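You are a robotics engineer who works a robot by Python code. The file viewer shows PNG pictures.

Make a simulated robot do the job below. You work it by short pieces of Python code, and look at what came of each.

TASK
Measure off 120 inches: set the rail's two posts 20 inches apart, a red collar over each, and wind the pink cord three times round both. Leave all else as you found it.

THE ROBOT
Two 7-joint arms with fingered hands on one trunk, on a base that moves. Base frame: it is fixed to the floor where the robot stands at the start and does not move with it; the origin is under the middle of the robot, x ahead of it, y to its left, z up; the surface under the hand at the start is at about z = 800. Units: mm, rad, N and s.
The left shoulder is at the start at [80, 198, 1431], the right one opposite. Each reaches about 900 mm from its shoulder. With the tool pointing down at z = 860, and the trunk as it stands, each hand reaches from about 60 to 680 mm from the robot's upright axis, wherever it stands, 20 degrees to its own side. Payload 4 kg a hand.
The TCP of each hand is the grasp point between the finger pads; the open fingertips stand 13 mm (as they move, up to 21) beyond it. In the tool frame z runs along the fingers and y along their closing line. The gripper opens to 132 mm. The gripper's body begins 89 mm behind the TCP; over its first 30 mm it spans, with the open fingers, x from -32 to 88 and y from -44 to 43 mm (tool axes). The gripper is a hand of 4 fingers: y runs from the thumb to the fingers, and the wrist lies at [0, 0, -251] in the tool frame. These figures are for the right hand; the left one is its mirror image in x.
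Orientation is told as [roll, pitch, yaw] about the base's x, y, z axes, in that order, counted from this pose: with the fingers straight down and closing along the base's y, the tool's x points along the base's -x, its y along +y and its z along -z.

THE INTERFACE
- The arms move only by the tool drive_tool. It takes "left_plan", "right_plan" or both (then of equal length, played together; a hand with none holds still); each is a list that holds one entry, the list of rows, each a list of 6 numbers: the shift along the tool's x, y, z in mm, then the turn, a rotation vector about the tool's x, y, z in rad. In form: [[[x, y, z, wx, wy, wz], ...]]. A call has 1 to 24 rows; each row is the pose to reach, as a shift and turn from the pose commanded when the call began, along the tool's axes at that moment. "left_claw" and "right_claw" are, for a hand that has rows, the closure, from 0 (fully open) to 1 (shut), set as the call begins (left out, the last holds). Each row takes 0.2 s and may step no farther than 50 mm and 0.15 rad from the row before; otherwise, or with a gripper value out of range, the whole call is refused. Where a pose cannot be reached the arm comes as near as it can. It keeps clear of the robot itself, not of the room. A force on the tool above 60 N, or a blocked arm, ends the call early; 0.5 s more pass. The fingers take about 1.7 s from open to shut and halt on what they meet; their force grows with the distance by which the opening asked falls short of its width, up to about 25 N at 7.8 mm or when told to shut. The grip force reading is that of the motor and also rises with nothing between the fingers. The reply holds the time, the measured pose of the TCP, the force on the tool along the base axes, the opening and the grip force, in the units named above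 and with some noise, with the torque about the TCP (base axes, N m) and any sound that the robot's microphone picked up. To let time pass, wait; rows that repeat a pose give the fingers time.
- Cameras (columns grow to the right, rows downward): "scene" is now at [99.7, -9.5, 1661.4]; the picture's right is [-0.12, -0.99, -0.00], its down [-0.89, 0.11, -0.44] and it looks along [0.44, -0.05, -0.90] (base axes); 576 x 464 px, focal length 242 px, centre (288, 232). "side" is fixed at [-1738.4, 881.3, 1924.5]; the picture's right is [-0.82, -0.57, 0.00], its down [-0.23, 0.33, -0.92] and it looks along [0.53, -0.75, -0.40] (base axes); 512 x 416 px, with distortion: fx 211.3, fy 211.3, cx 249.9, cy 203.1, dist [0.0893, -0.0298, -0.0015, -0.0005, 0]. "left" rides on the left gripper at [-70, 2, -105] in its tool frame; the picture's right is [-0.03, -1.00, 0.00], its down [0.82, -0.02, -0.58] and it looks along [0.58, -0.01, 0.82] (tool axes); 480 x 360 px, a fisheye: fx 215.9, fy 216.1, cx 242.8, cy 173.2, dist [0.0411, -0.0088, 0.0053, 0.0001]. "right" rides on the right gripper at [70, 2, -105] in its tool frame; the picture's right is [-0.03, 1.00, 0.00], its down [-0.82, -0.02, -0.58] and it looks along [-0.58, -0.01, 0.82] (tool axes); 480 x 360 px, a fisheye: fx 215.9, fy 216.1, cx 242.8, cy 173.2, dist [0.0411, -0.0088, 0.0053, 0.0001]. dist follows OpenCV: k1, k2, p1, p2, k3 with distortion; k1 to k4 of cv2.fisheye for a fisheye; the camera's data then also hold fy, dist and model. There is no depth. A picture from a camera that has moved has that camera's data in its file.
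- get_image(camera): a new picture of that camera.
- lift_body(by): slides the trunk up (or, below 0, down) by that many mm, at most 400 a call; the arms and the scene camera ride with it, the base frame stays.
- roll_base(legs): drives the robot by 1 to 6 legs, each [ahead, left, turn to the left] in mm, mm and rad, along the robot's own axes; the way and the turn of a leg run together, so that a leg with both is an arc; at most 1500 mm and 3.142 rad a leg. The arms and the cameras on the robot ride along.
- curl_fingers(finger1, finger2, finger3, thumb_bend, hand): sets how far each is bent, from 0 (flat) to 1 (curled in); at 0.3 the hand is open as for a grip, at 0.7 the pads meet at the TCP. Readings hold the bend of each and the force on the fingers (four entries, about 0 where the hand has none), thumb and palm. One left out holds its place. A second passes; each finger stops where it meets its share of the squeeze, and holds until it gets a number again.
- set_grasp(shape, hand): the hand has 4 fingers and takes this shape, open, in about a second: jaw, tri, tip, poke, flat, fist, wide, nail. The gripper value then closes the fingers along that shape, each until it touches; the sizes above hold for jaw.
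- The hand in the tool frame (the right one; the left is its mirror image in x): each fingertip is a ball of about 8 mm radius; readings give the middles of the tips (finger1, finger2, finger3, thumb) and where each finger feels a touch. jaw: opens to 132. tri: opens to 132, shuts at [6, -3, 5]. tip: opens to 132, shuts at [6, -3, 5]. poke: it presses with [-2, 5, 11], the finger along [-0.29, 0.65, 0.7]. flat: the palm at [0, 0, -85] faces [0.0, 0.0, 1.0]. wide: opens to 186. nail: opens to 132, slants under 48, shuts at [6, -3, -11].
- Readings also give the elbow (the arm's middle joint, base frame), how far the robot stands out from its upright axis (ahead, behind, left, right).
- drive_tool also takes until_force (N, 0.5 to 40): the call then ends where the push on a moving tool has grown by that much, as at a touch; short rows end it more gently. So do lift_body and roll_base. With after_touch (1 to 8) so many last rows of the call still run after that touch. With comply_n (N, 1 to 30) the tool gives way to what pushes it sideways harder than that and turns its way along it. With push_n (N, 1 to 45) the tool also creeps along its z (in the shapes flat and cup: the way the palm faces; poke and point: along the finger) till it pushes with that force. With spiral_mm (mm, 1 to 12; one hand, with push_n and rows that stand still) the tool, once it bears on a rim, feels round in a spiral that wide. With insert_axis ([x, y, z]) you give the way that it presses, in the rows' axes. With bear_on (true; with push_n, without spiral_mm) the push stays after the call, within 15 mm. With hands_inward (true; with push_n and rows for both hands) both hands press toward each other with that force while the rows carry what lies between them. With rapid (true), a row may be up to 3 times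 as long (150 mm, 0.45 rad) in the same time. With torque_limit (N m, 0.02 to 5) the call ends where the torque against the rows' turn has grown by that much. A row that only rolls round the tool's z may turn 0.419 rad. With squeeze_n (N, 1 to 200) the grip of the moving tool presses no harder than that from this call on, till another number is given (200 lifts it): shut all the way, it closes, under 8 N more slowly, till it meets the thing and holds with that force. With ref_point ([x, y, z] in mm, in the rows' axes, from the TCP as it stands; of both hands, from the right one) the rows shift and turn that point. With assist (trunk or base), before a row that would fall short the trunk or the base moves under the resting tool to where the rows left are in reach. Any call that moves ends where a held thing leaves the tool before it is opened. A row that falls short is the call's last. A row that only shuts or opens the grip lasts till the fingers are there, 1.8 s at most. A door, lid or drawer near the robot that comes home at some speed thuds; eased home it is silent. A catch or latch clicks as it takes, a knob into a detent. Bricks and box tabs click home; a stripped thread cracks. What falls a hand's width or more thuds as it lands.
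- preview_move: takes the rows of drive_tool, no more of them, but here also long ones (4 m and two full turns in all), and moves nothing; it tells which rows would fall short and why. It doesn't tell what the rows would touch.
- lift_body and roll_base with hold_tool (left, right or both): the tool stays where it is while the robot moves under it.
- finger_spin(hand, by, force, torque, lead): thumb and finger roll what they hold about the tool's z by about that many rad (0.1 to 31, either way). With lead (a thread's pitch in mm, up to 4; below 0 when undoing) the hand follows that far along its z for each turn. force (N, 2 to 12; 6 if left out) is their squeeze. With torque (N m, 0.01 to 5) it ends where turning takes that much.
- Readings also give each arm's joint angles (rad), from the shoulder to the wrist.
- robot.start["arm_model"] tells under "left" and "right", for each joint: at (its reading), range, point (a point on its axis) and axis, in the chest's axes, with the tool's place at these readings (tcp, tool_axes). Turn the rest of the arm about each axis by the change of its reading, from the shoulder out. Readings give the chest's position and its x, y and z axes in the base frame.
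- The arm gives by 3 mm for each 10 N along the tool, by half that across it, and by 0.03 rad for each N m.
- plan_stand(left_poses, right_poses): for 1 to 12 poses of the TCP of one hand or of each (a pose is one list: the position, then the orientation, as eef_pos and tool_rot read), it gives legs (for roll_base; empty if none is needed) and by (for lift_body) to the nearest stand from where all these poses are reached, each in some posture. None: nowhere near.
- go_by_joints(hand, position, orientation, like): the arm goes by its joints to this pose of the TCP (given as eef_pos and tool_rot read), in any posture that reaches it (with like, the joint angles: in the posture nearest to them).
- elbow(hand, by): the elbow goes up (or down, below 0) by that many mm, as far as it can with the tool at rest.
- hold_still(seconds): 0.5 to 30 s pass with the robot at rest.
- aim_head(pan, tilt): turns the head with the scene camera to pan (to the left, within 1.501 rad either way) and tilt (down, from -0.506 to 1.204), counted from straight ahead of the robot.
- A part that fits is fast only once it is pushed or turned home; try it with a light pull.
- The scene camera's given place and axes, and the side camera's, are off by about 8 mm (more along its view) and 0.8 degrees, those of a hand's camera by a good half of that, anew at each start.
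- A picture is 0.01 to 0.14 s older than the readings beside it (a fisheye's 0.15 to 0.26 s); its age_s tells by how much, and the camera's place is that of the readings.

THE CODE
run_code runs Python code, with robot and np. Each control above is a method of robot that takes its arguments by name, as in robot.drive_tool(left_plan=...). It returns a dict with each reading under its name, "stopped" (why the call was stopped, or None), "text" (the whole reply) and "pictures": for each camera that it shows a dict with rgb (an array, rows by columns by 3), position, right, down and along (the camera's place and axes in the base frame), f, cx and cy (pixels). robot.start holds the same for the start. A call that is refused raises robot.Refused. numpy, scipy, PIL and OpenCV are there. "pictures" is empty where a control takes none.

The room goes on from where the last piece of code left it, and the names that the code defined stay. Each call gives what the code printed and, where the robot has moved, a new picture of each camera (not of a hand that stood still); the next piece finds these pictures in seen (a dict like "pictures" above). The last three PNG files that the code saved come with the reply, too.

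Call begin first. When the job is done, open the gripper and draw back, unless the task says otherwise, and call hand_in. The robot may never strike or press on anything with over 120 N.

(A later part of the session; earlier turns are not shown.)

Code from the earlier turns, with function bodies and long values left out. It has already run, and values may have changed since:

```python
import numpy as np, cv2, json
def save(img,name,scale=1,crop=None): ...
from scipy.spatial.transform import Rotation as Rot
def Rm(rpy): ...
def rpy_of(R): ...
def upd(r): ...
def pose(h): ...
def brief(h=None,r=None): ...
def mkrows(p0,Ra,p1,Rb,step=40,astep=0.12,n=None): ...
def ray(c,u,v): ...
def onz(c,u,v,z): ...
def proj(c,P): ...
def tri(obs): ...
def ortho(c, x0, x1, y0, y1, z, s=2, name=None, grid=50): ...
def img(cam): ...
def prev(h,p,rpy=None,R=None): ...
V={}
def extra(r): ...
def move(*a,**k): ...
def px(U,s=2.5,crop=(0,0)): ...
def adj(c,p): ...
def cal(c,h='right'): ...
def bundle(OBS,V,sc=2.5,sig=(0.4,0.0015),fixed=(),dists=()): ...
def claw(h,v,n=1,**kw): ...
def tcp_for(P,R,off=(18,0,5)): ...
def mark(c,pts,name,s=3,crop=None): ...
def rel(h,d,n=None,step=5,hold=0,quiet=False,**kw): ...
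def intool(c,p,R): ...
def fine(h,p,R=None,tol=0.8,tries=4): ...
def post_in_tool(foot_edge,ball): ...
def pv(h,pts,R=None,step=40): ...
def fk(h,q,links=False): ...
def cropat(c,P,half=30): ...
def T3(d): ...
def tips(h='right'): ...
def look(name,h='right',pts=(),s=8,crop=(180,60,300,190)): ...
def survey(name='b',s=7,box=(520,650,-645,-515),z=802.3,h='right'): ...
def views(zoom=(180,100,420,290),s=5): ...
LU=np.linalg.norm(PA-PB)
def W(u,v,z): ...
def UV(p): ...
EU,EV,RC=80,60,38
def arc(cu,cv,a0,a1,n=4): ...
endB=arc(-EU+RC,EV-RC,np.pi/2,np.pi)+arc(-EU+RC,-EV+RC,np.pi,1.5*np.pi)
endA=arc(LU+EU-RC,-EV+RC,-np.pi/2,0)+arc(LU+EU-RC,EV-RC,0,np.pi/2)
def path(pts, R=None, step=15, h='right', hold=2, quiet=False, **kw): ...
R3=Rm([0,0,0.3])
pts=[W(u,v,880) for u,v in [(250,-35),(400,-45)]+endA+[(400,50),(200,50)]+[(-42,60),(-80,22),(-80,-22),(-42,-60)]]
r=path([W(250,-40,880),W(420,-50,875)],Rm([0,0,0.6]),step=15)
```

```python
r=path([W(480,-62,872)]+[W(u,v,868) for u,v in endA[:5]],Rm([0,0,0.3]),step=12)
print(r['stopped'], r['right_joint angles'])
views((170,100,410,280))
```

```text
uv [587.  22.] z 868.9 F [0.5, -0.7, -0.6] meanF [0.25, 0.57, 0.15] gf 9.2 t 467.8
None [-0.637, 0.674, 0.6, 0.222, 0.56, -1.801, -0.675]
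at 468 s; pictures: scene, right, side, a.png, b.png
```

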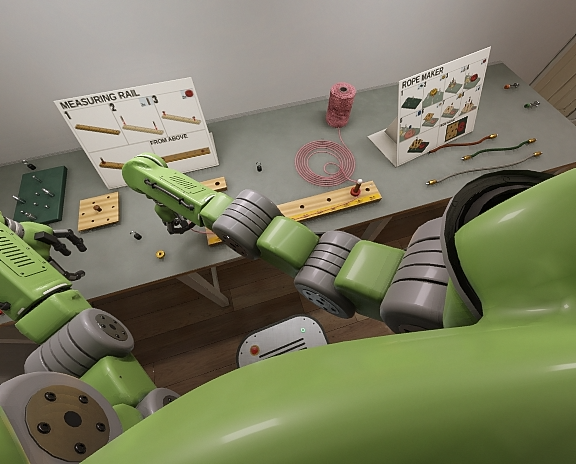

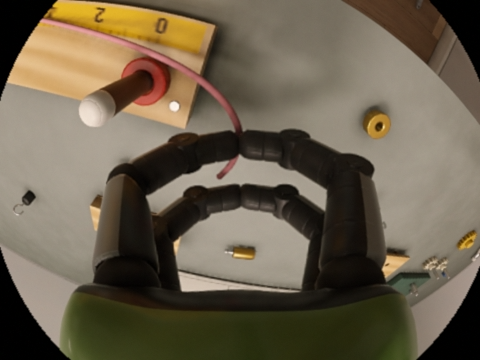

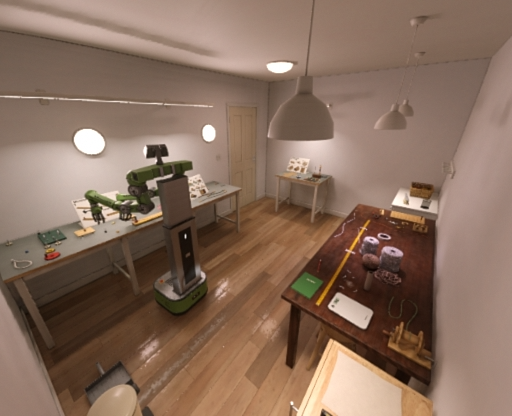

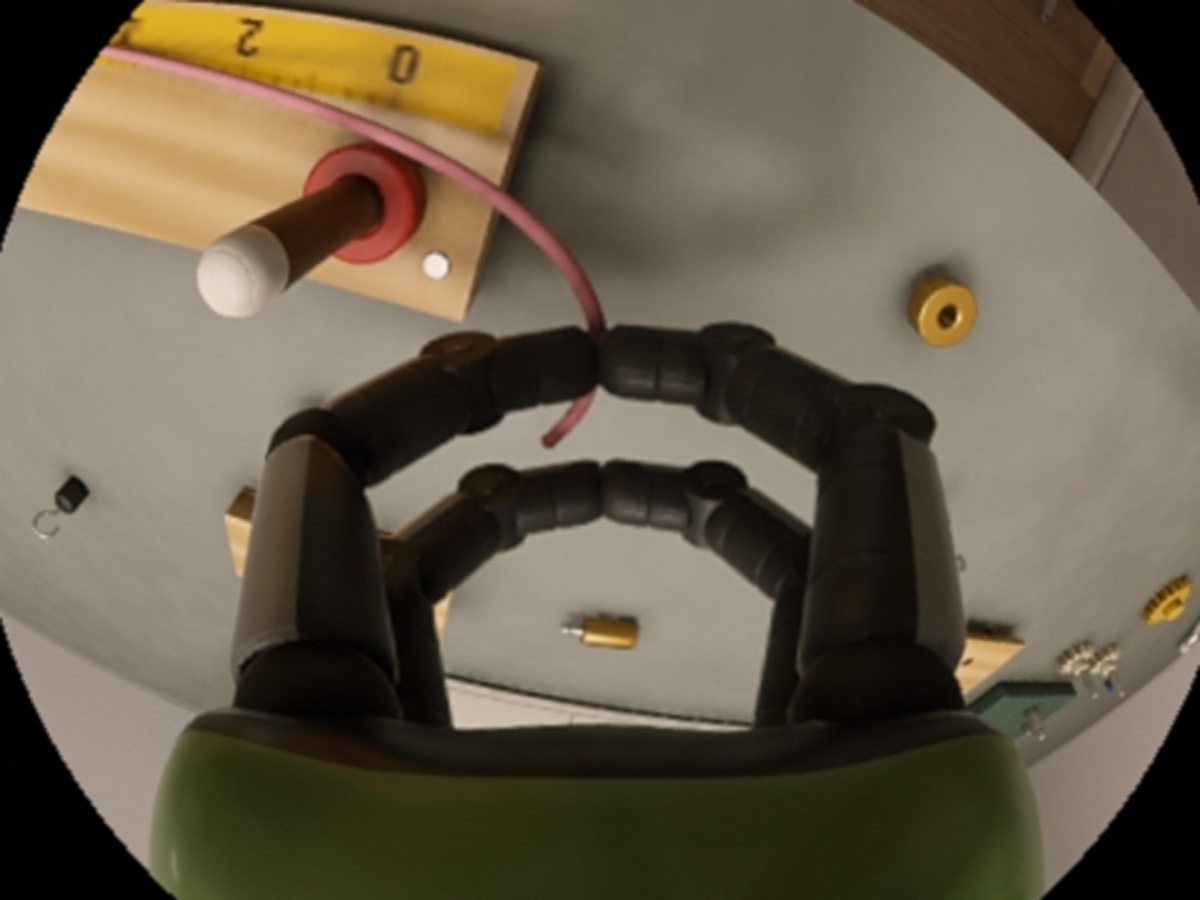

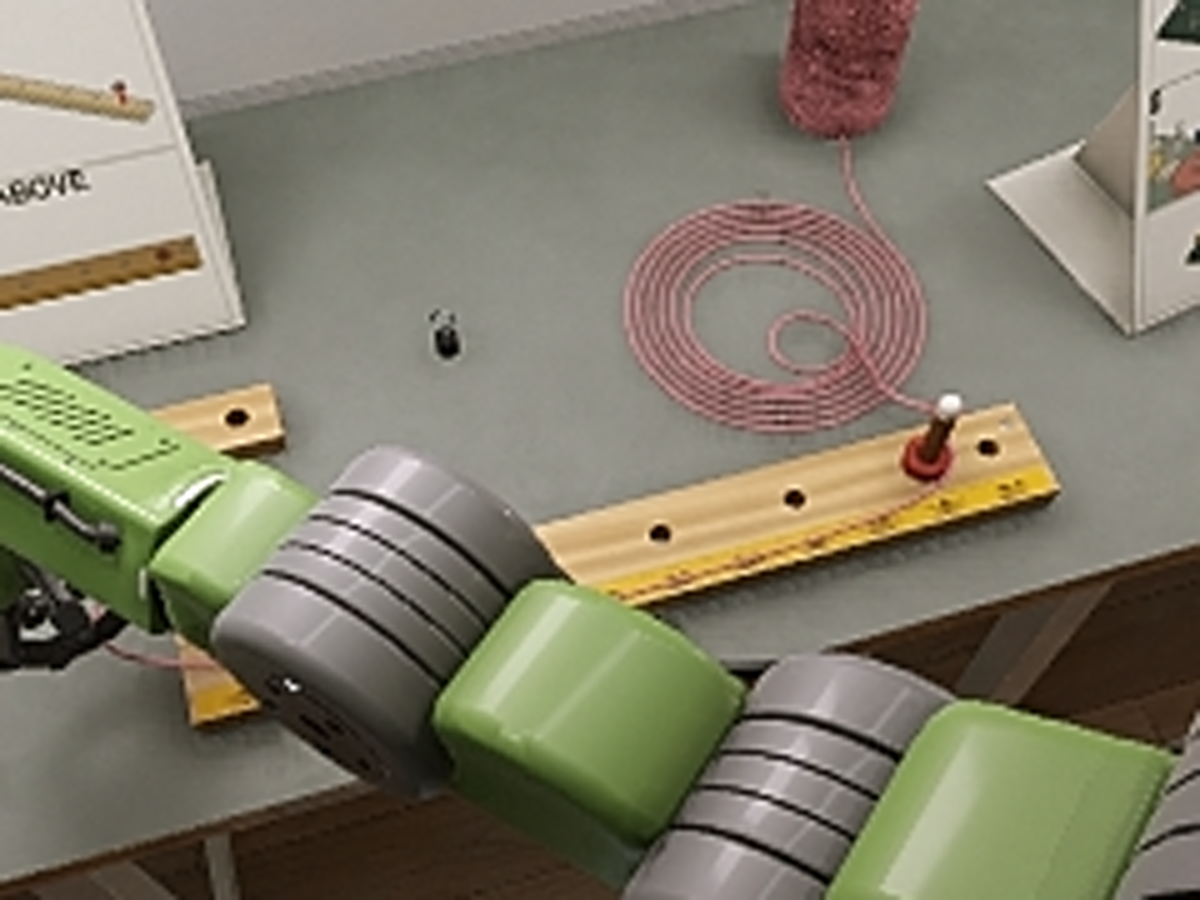

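```python
r=path([W(u,v,868) for u,v in endA[5:]]+[W(470,60,868),W(400,40,870)],Rm([0,0,-0.4]),step=12)
print(r['stopped'], r['right_joint angles'])
c=img('right'); save(c,'c.png',2.5)
if not r['stopped']:
    r=path([W(200,25,872)],Rm([0,0,-0.7]),step=15)
    print(r['stopped'], r['right_joint angles'])
views((170,100,410,280))
```

```text
uv [398.  40.] z 868.4 F [-0.9, 0.3, -0.6] meanF [-0.09, -0.18, 0.07] gf 8.6 t 472.0
None [-0.316, 0.108, 1.161, 0.394, 0.688, -2.049, -0.162]
uv [202.  24.] z 872.4 F [-0.2, -0.2, -0.2] meanF [-0.09, -0.24, 0.03] gf 9.1 t 475.6
None [0.089, -0.183, 1.381, 0.51, 0.721, -2.115, -0.227]
at 476 s; pictures: scene, right, side, c.png, a.png, b.png
```

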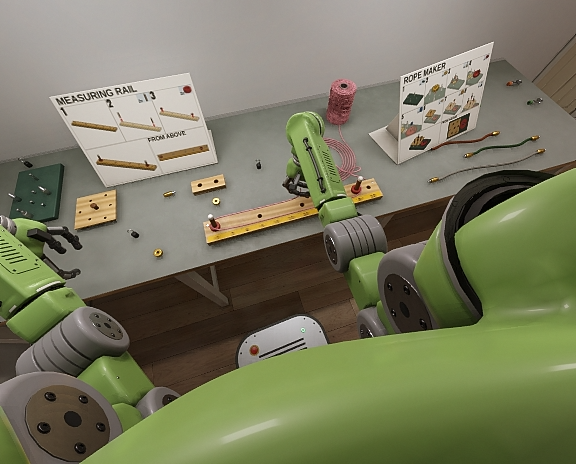

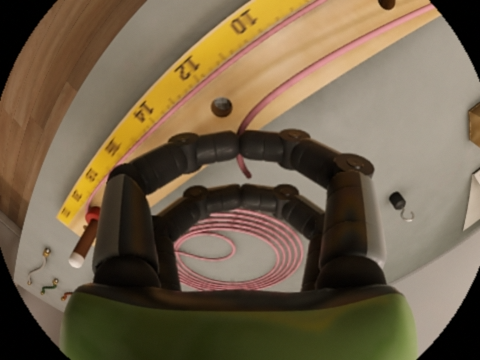

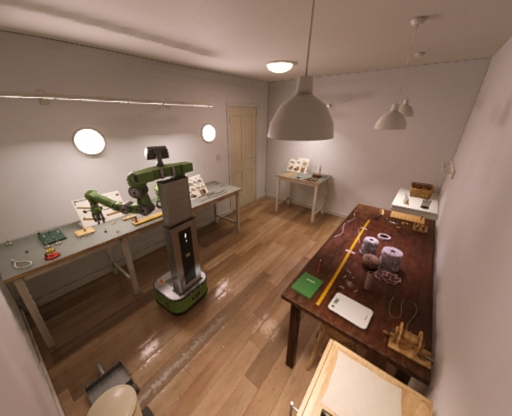

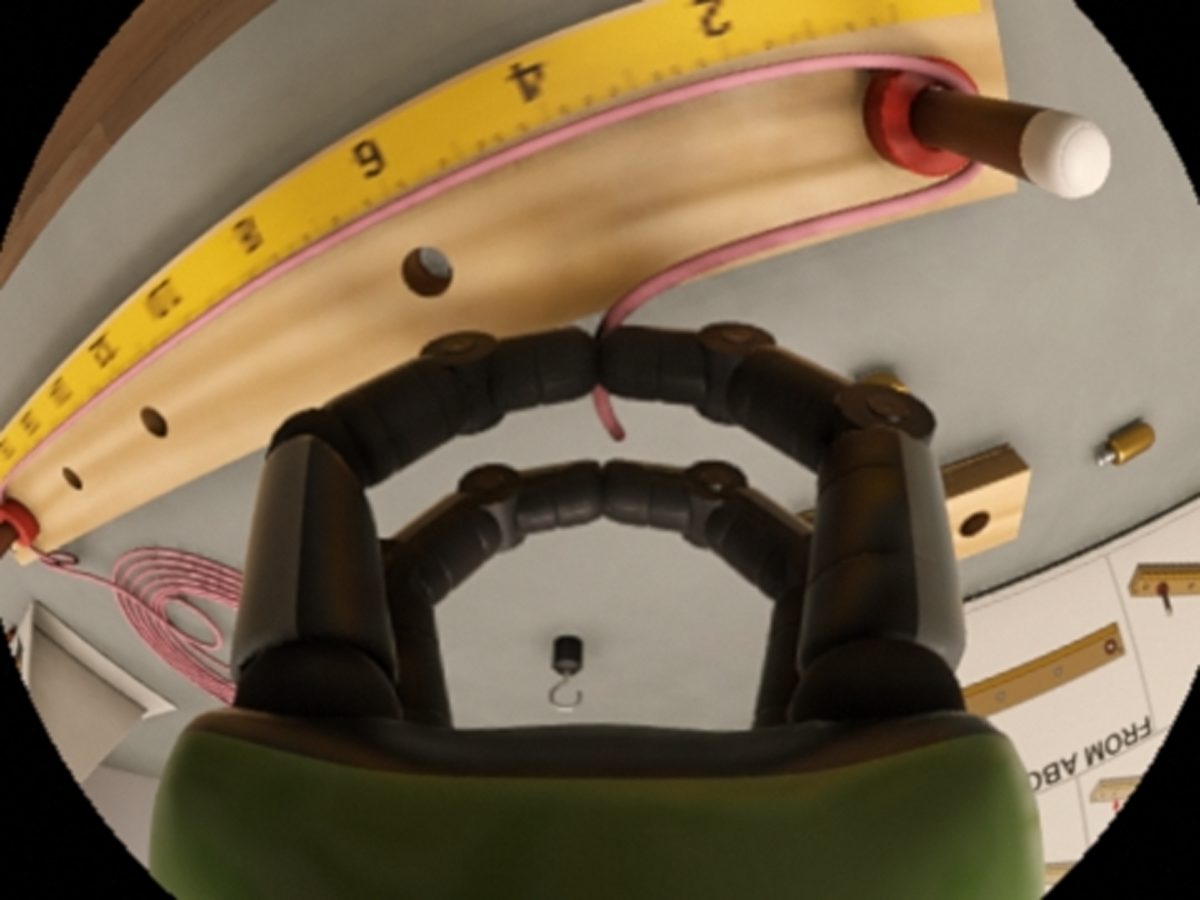

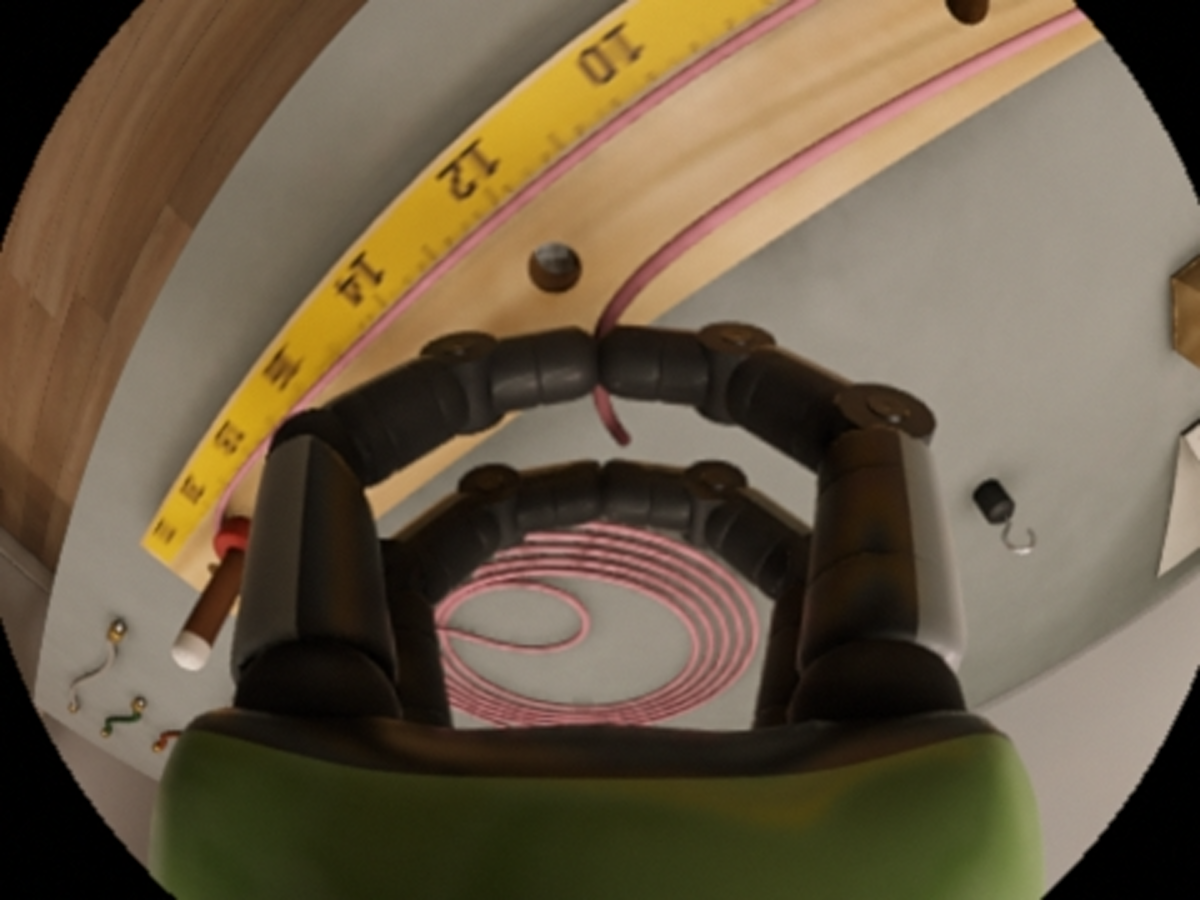

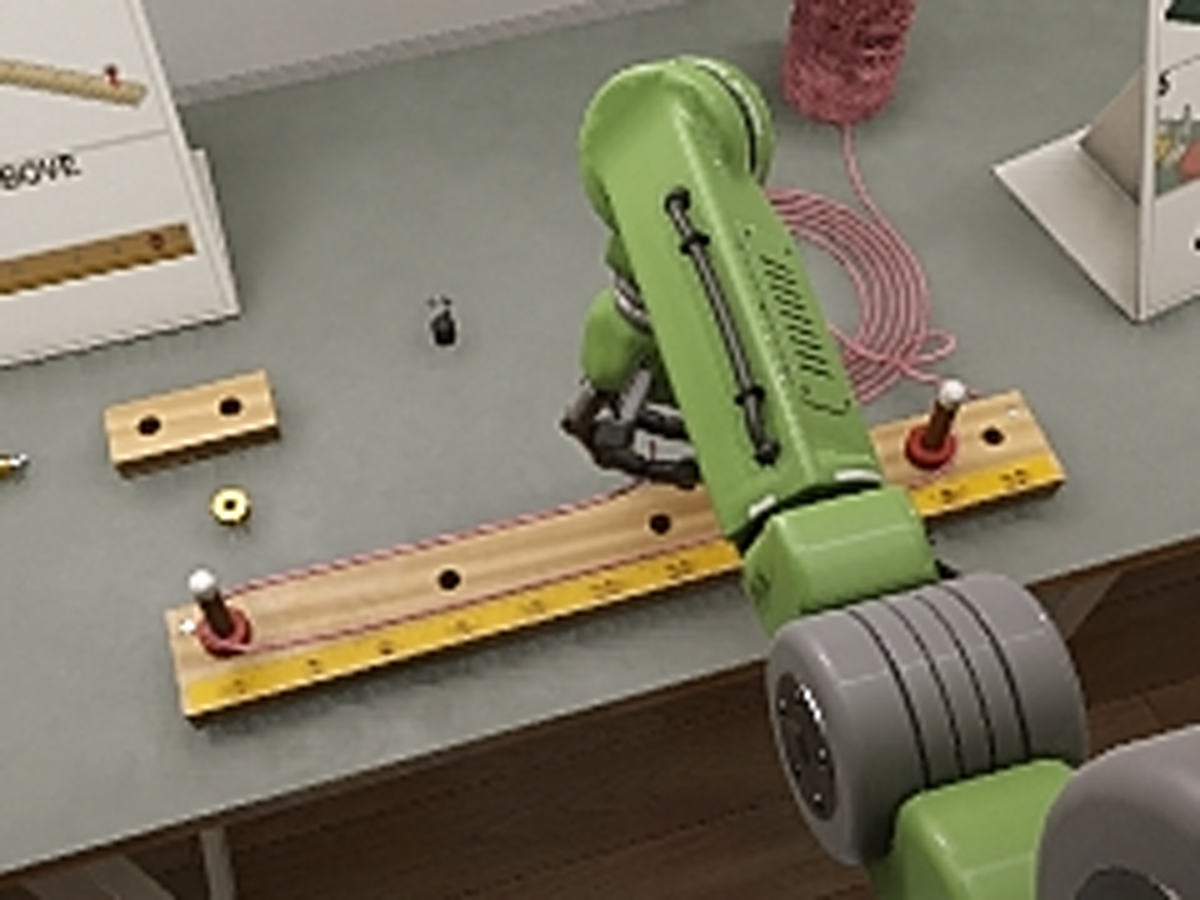

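```python
r=path([W(100,45,870),W(20,62,868)]+[W(u,v,868) for u,v in endB[:5]],Rm([0,0,-0.7]),step=12)
print(r['stopped'], r['right_joint angles'])
views((170,100,410,280))
```

```text
uv [-48.  56.] z 867.0 F [0.2, 0.0, -0.3] meanF [0.33, 0.03, -0.16] gf 9.1 t 481.5
uv [-83. -21.] z 869.0 F [0.3, 1.0, -0.7] meanF [-0.12, 0.33, -0.03] gf 8.8 t 483.7
None [0.7, 0.108, 1.105, 0.489, 0.714, -2.098, -0.857]
at 484 s; pictures: scene, right, side, a.png, b.png
```

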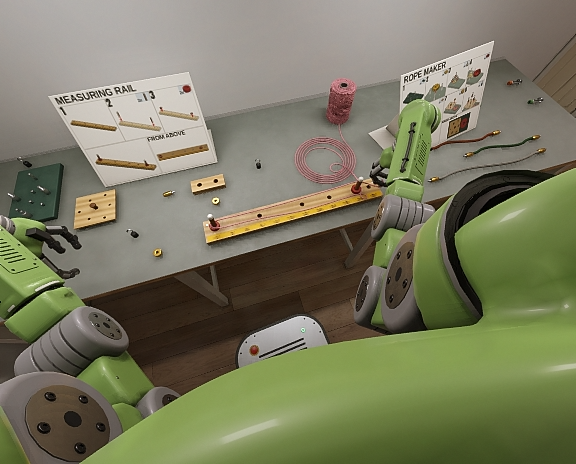

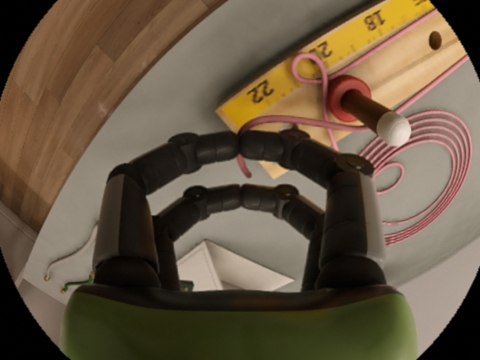

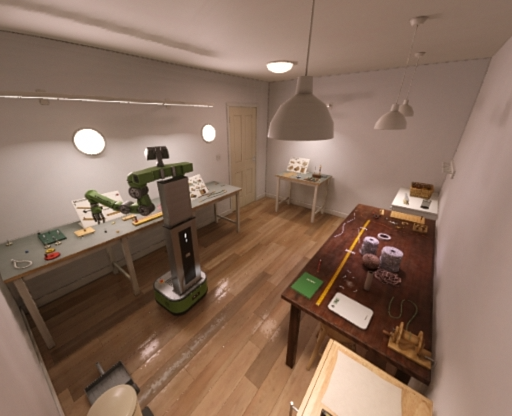

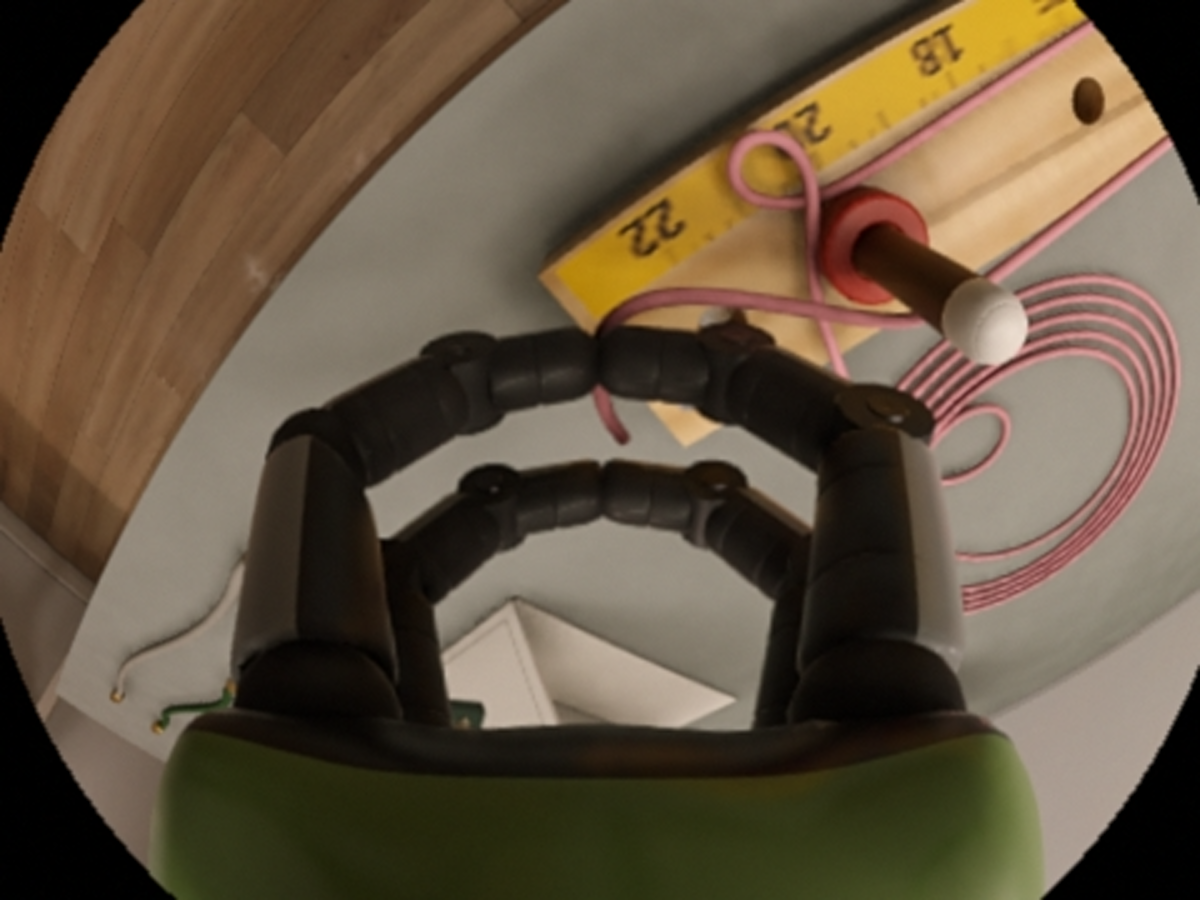

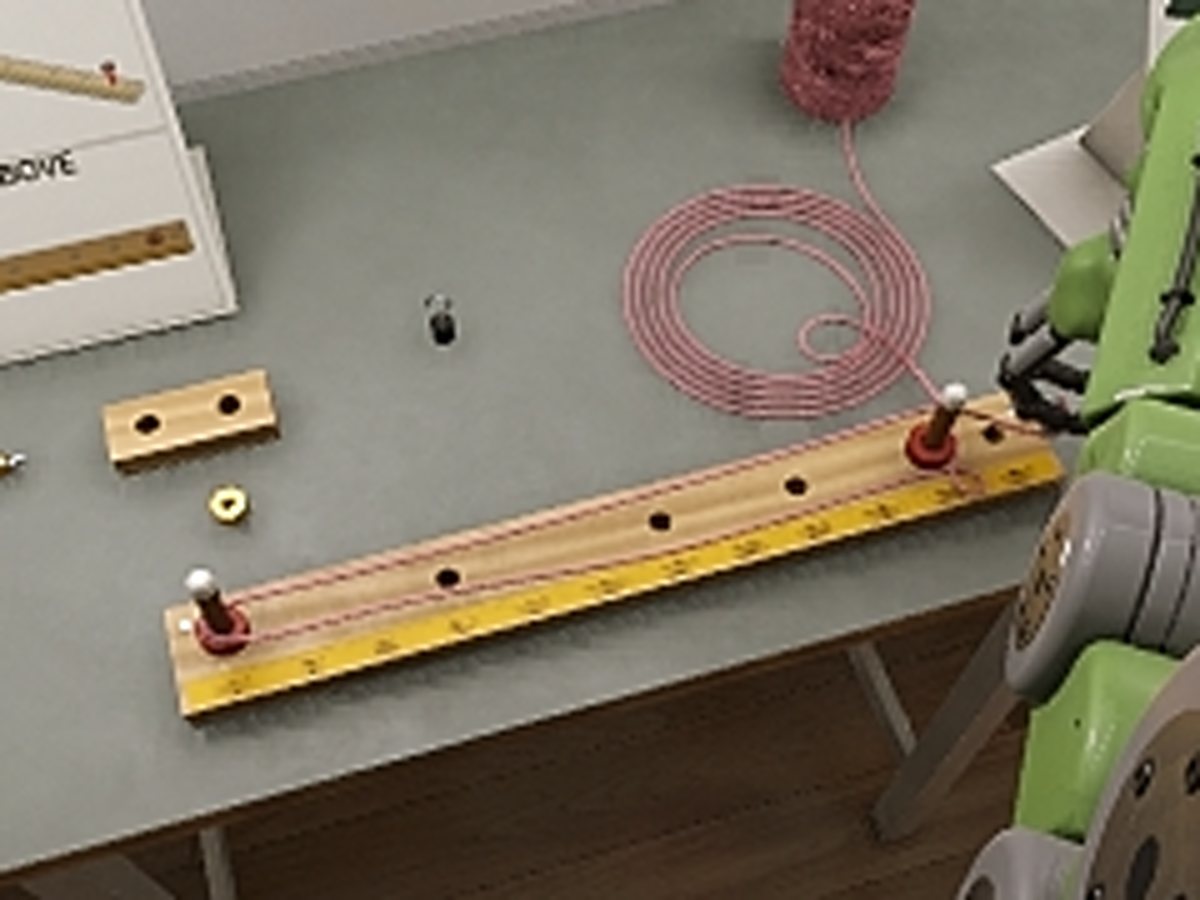

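```python
r=path([W(u,v,866) for u,v in endB[5:]],Rm([0,0,-0.3]),step=10)
print(r['stopped'], r['right_joint angles'])
c=img('right'); save(c,'c.png',2.5)
if not r['stopped']:
    r=path([W(30,-62,868),W(140,-45,872)],Rm([0,0,0.6]),step=12)
    print(r['stopped'], r['right_joint angles'])
views((170,100,410,280))
```

```text
uv [-40. -62.] z 865.5 F [0.9, 0.4, 0.2] meanF [0.05, 0.14, 0.11] gf 8.9 t 485.9
None [0.679, -0.18, 1.26, 0.675, 0.78, -2.197, -1.171]
uv [136. -44.] z 872.8 F [-0.1, 1.0, 0.3] meanF [-0.24, -0.3, 0.04] gf 8.8 t 491.0
None [0.267, -0.463, 1.37, 0.913, 0.84, -2.293, -1.588]
at 491 s; pictures: scene, right, side, c.png, a.png, b.png
```

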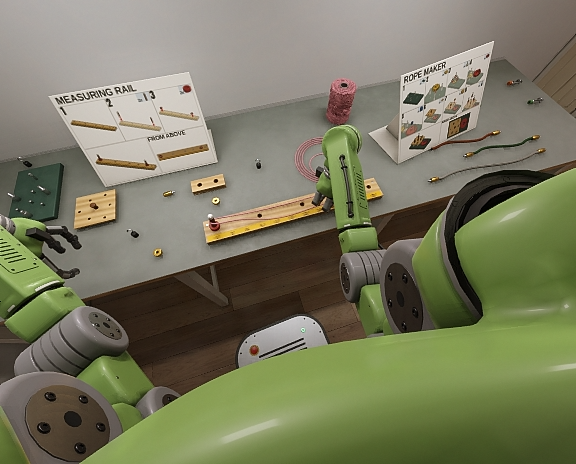

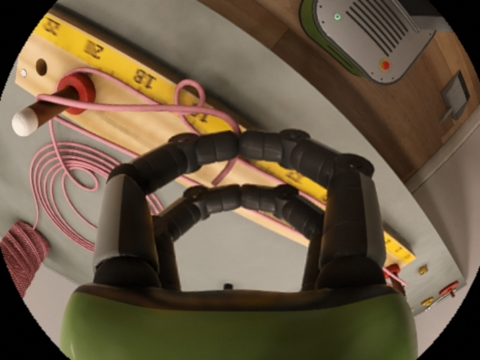

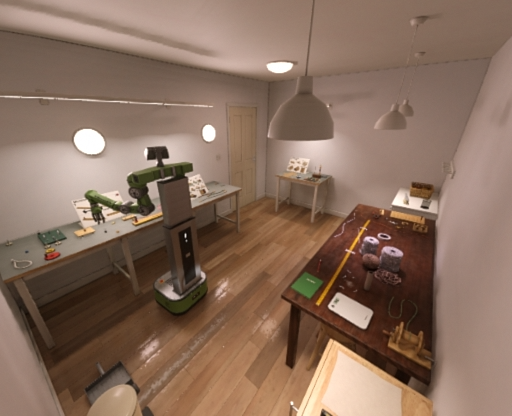

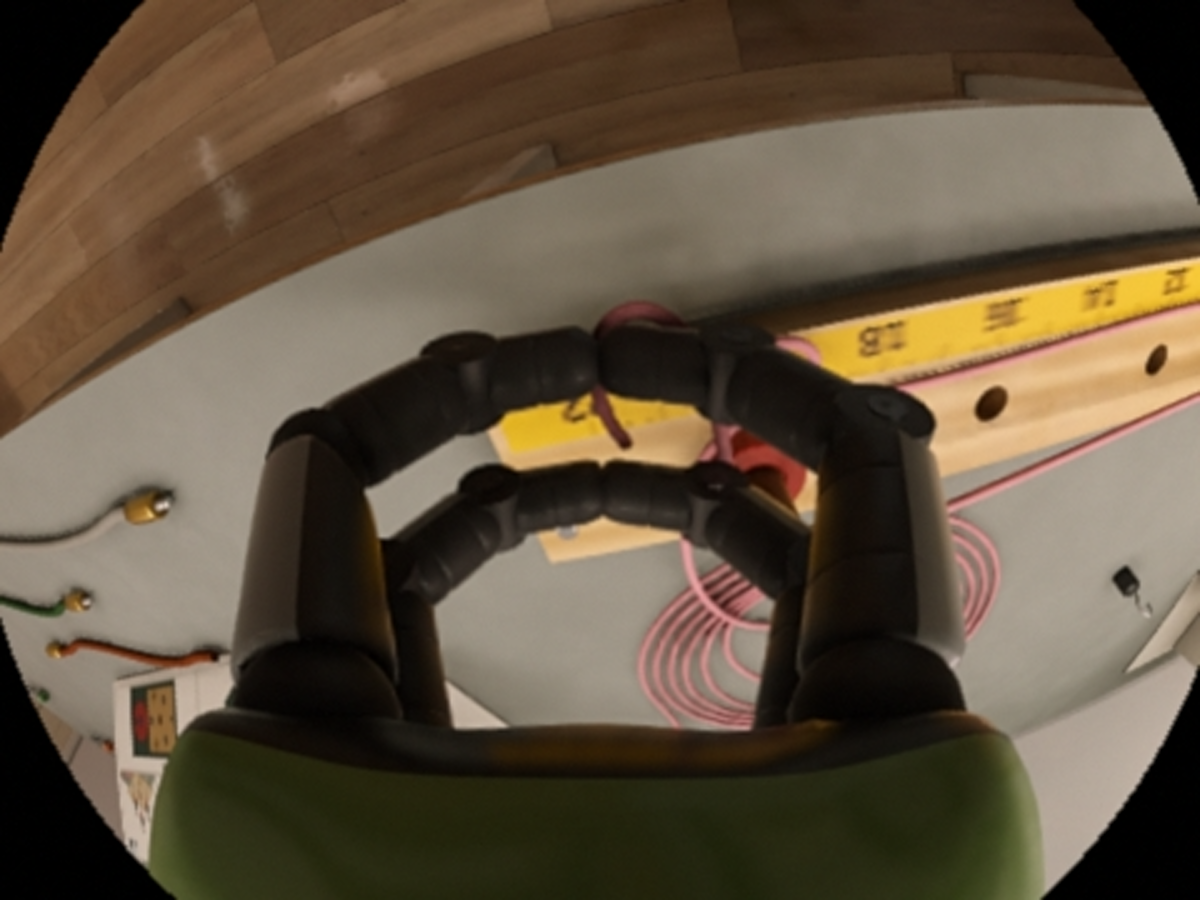

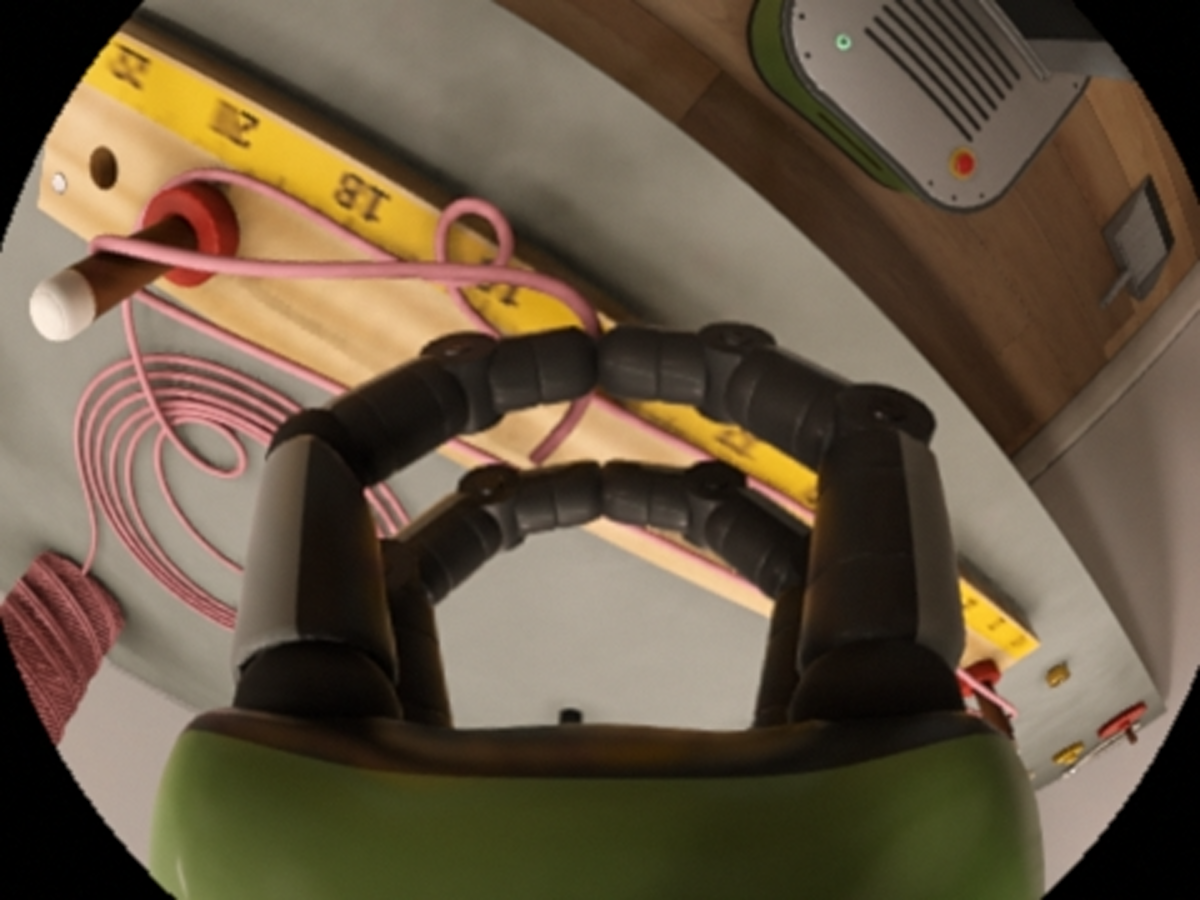

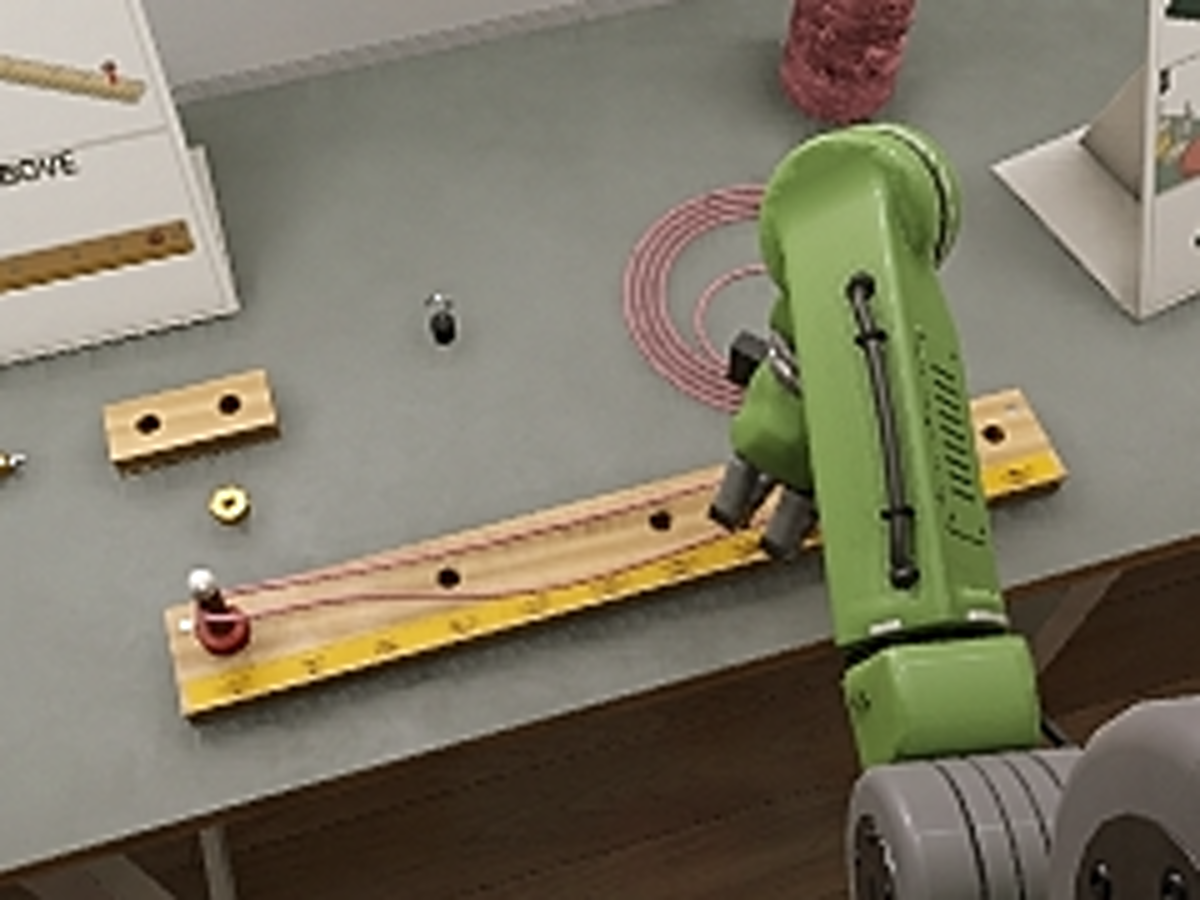

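```python
def clear(uvs,yaws,hx=32,hy=68):
    out=[]
    for (u,v),ps in zip(uvs,yaws):
        p=W(u,v,0); R=Rm([0,0,ps]); m=1e9
        for P in (W(0,0,0),W(LU,0,0)):
            d=R.T@(P-p); m=min(m,np.hypot(max(abs(d[0])-hx,0),max(abs(d[1])-hy,0))-8)
        out.append(round(m))
    return out
def path2(wps,step=12,hold=2,h='right',**kw):
    # waypoints (u,v,z,yaw)
    p0,R0=pose(h); A=np.vstack([np.r_[UV(p0),p0[2],rpy_of(R0)[2]]]+[np.array(w,float) for w in wps])
    dl=np.maximum(np.linalg.norm(np.diff(A[:,:3],axis=0),axis=1)/step,abs(np.diff(A[:,3]))/0.1)
    s=np.r_[0,np.cumsum(dl)]; n=int(np.ceil(s[-1])); t=np.linspace(0,s[-1],n+1)[1:]
    Q=np.stack([np.interp(t,s,A[:,k]) for k in range(4)],1)
    cl=clear(Q[:,:2],Q[:,3]); print('min clearance',min(cl))
    if kw.pop('dry',False): return Q,cl
    assert min(cl)>=3
    i=0
    while i<n:
        j=min(n,i+24-hold); pc,Rc=pose(h)
        rows=[list(map(float,np.r_[Rc.T@(W(*Q[k,:3])-pc),Rot.from_matrix(Rc.T@Rm([0,0,Q[k,3]])).as_rotvec()])) for k in range(i,j)]
        rows+=[rows[-1]]*hold
        r=upd(robot.drive_tool(**{h+'_plan':[rows]},**kw)); extra(r)
        print('uv',UV(r[h+'_eef_pos']).round(),'z',r[h+'_eef_pos'][2],'meanF',r.get(h+'_mean force'),'gf',r[h+'_grasp_force'],'t',r['time'])
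        if r['stopped'] or 'out of reach' in r['text']: return r
        i=j
    return r
r=path2([(170,-55,842,0.7),(300,-55,840,0.8)])
views((170,100,410,280))
```

```text
min clearance 70
uv [301. -55.] z 839.4 meanF [0.67, 0.54, -0.17] gf 9.4 t 494.5
at 495 s; pictures: scene, right, side, a.png, b.png
```

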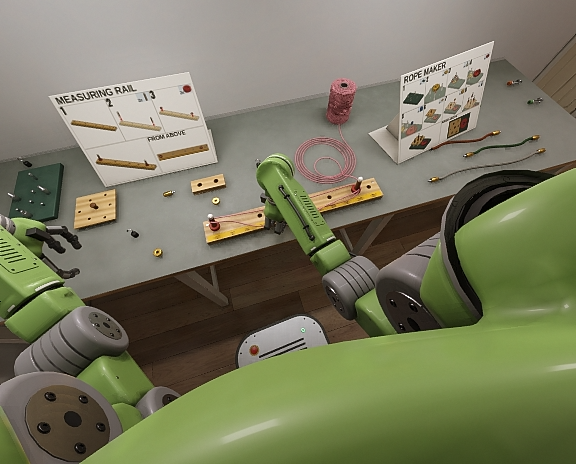

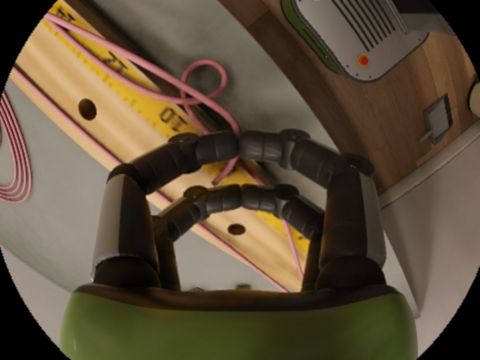

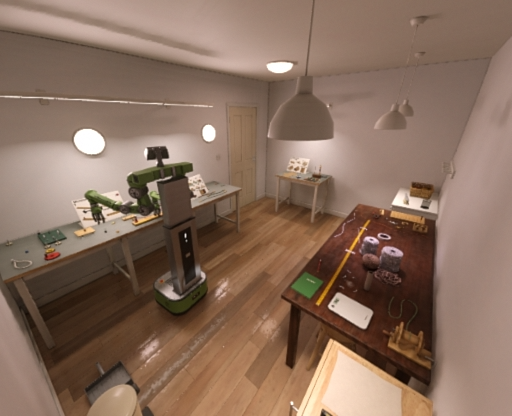

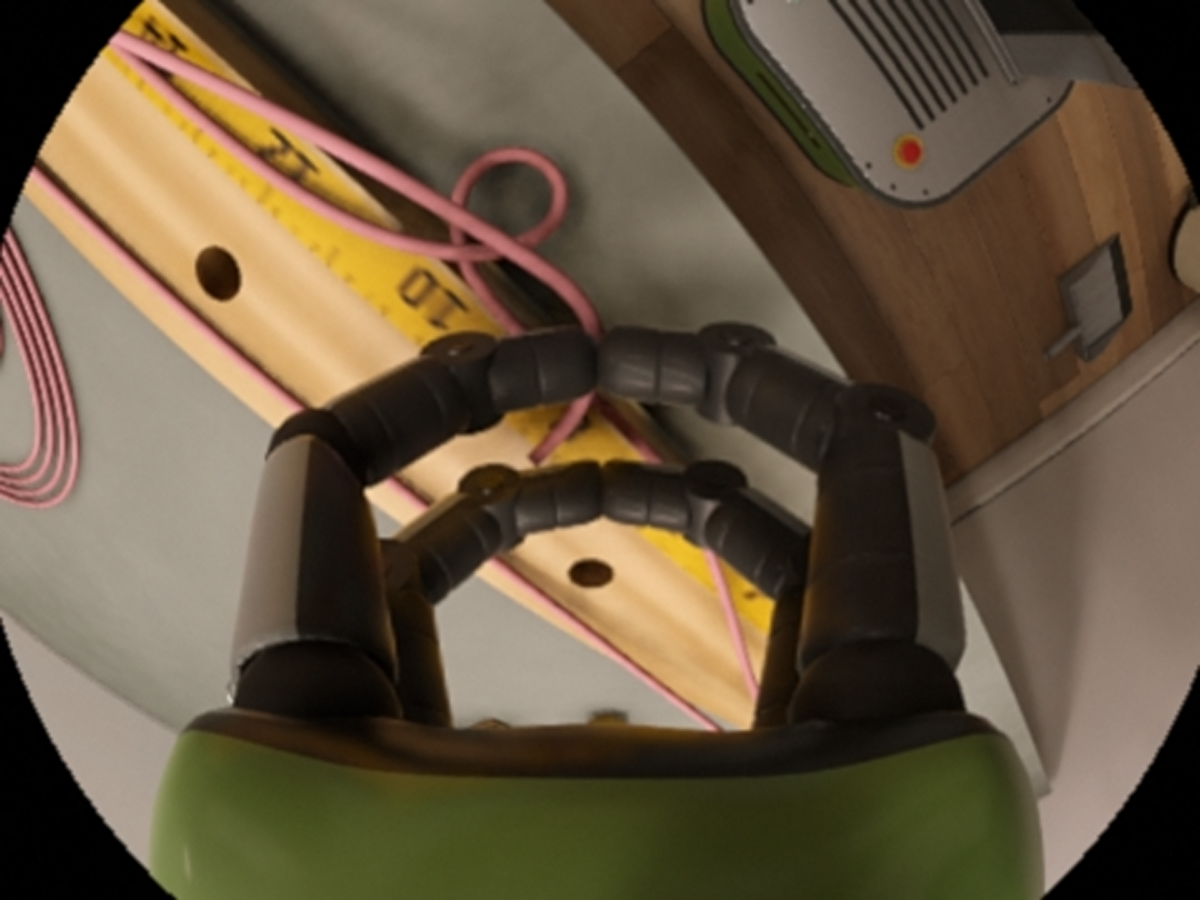

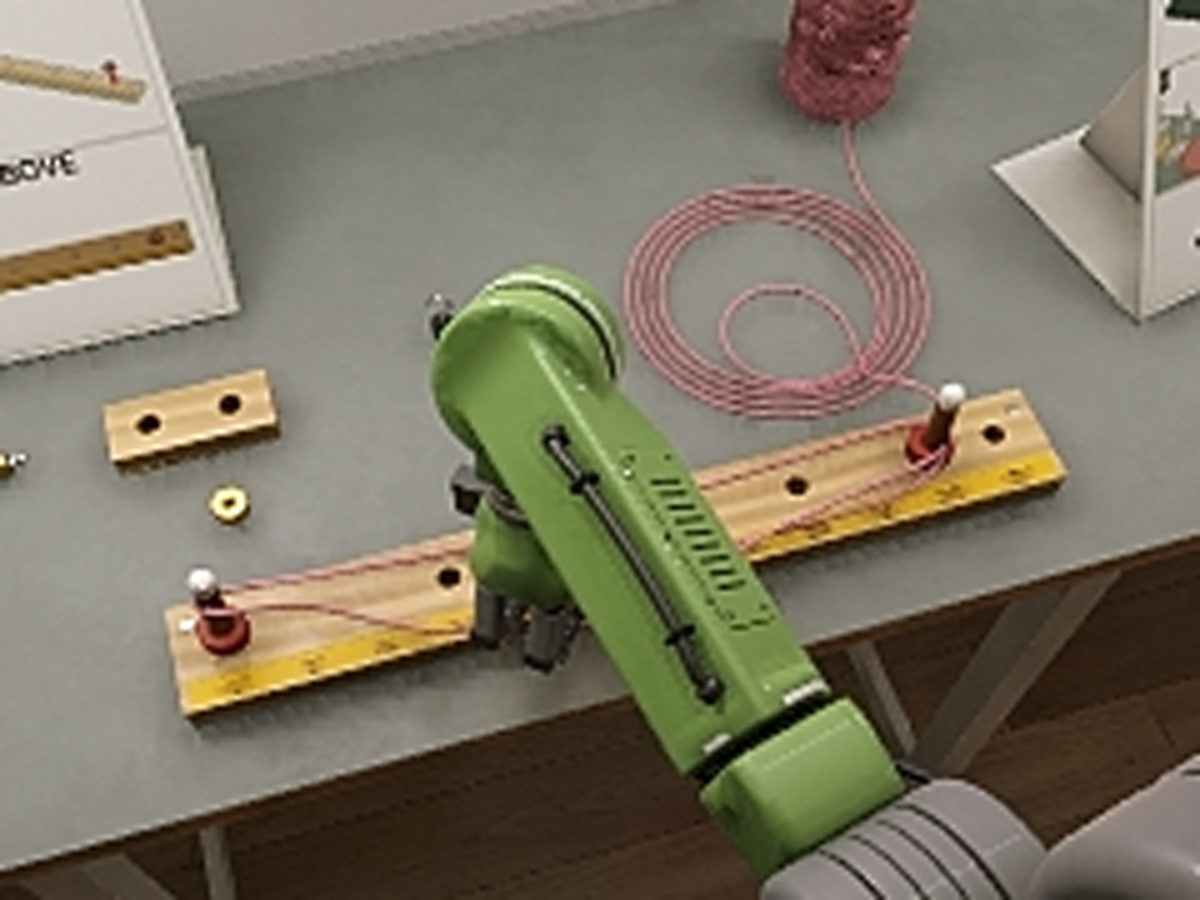

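```python
c=img('left'); V['l']=c
H0=np.array([423.3,-104.2,824.5])
pts=[np.r_[H0[:2]+[0,8],z] for z in (838,858,878,898)]
print(proj(cal(c,'left'),np.array(pts)))
mark(cal(c,'left'),pts,'a.png',10,(230,210,330,300))
c=img('scene'); mark(c,[np.r_[H0[:2]+[-8,0],z] for z in (838,858,878,898)],'b.png',12,(190,195,280,250))
```

```text
[[278.42 248.18]
 [279.39 255.96]
 [280.4  264.13]
 [281.42 272.7 ]]
at 495 s; pictures: a.png, b.png
```

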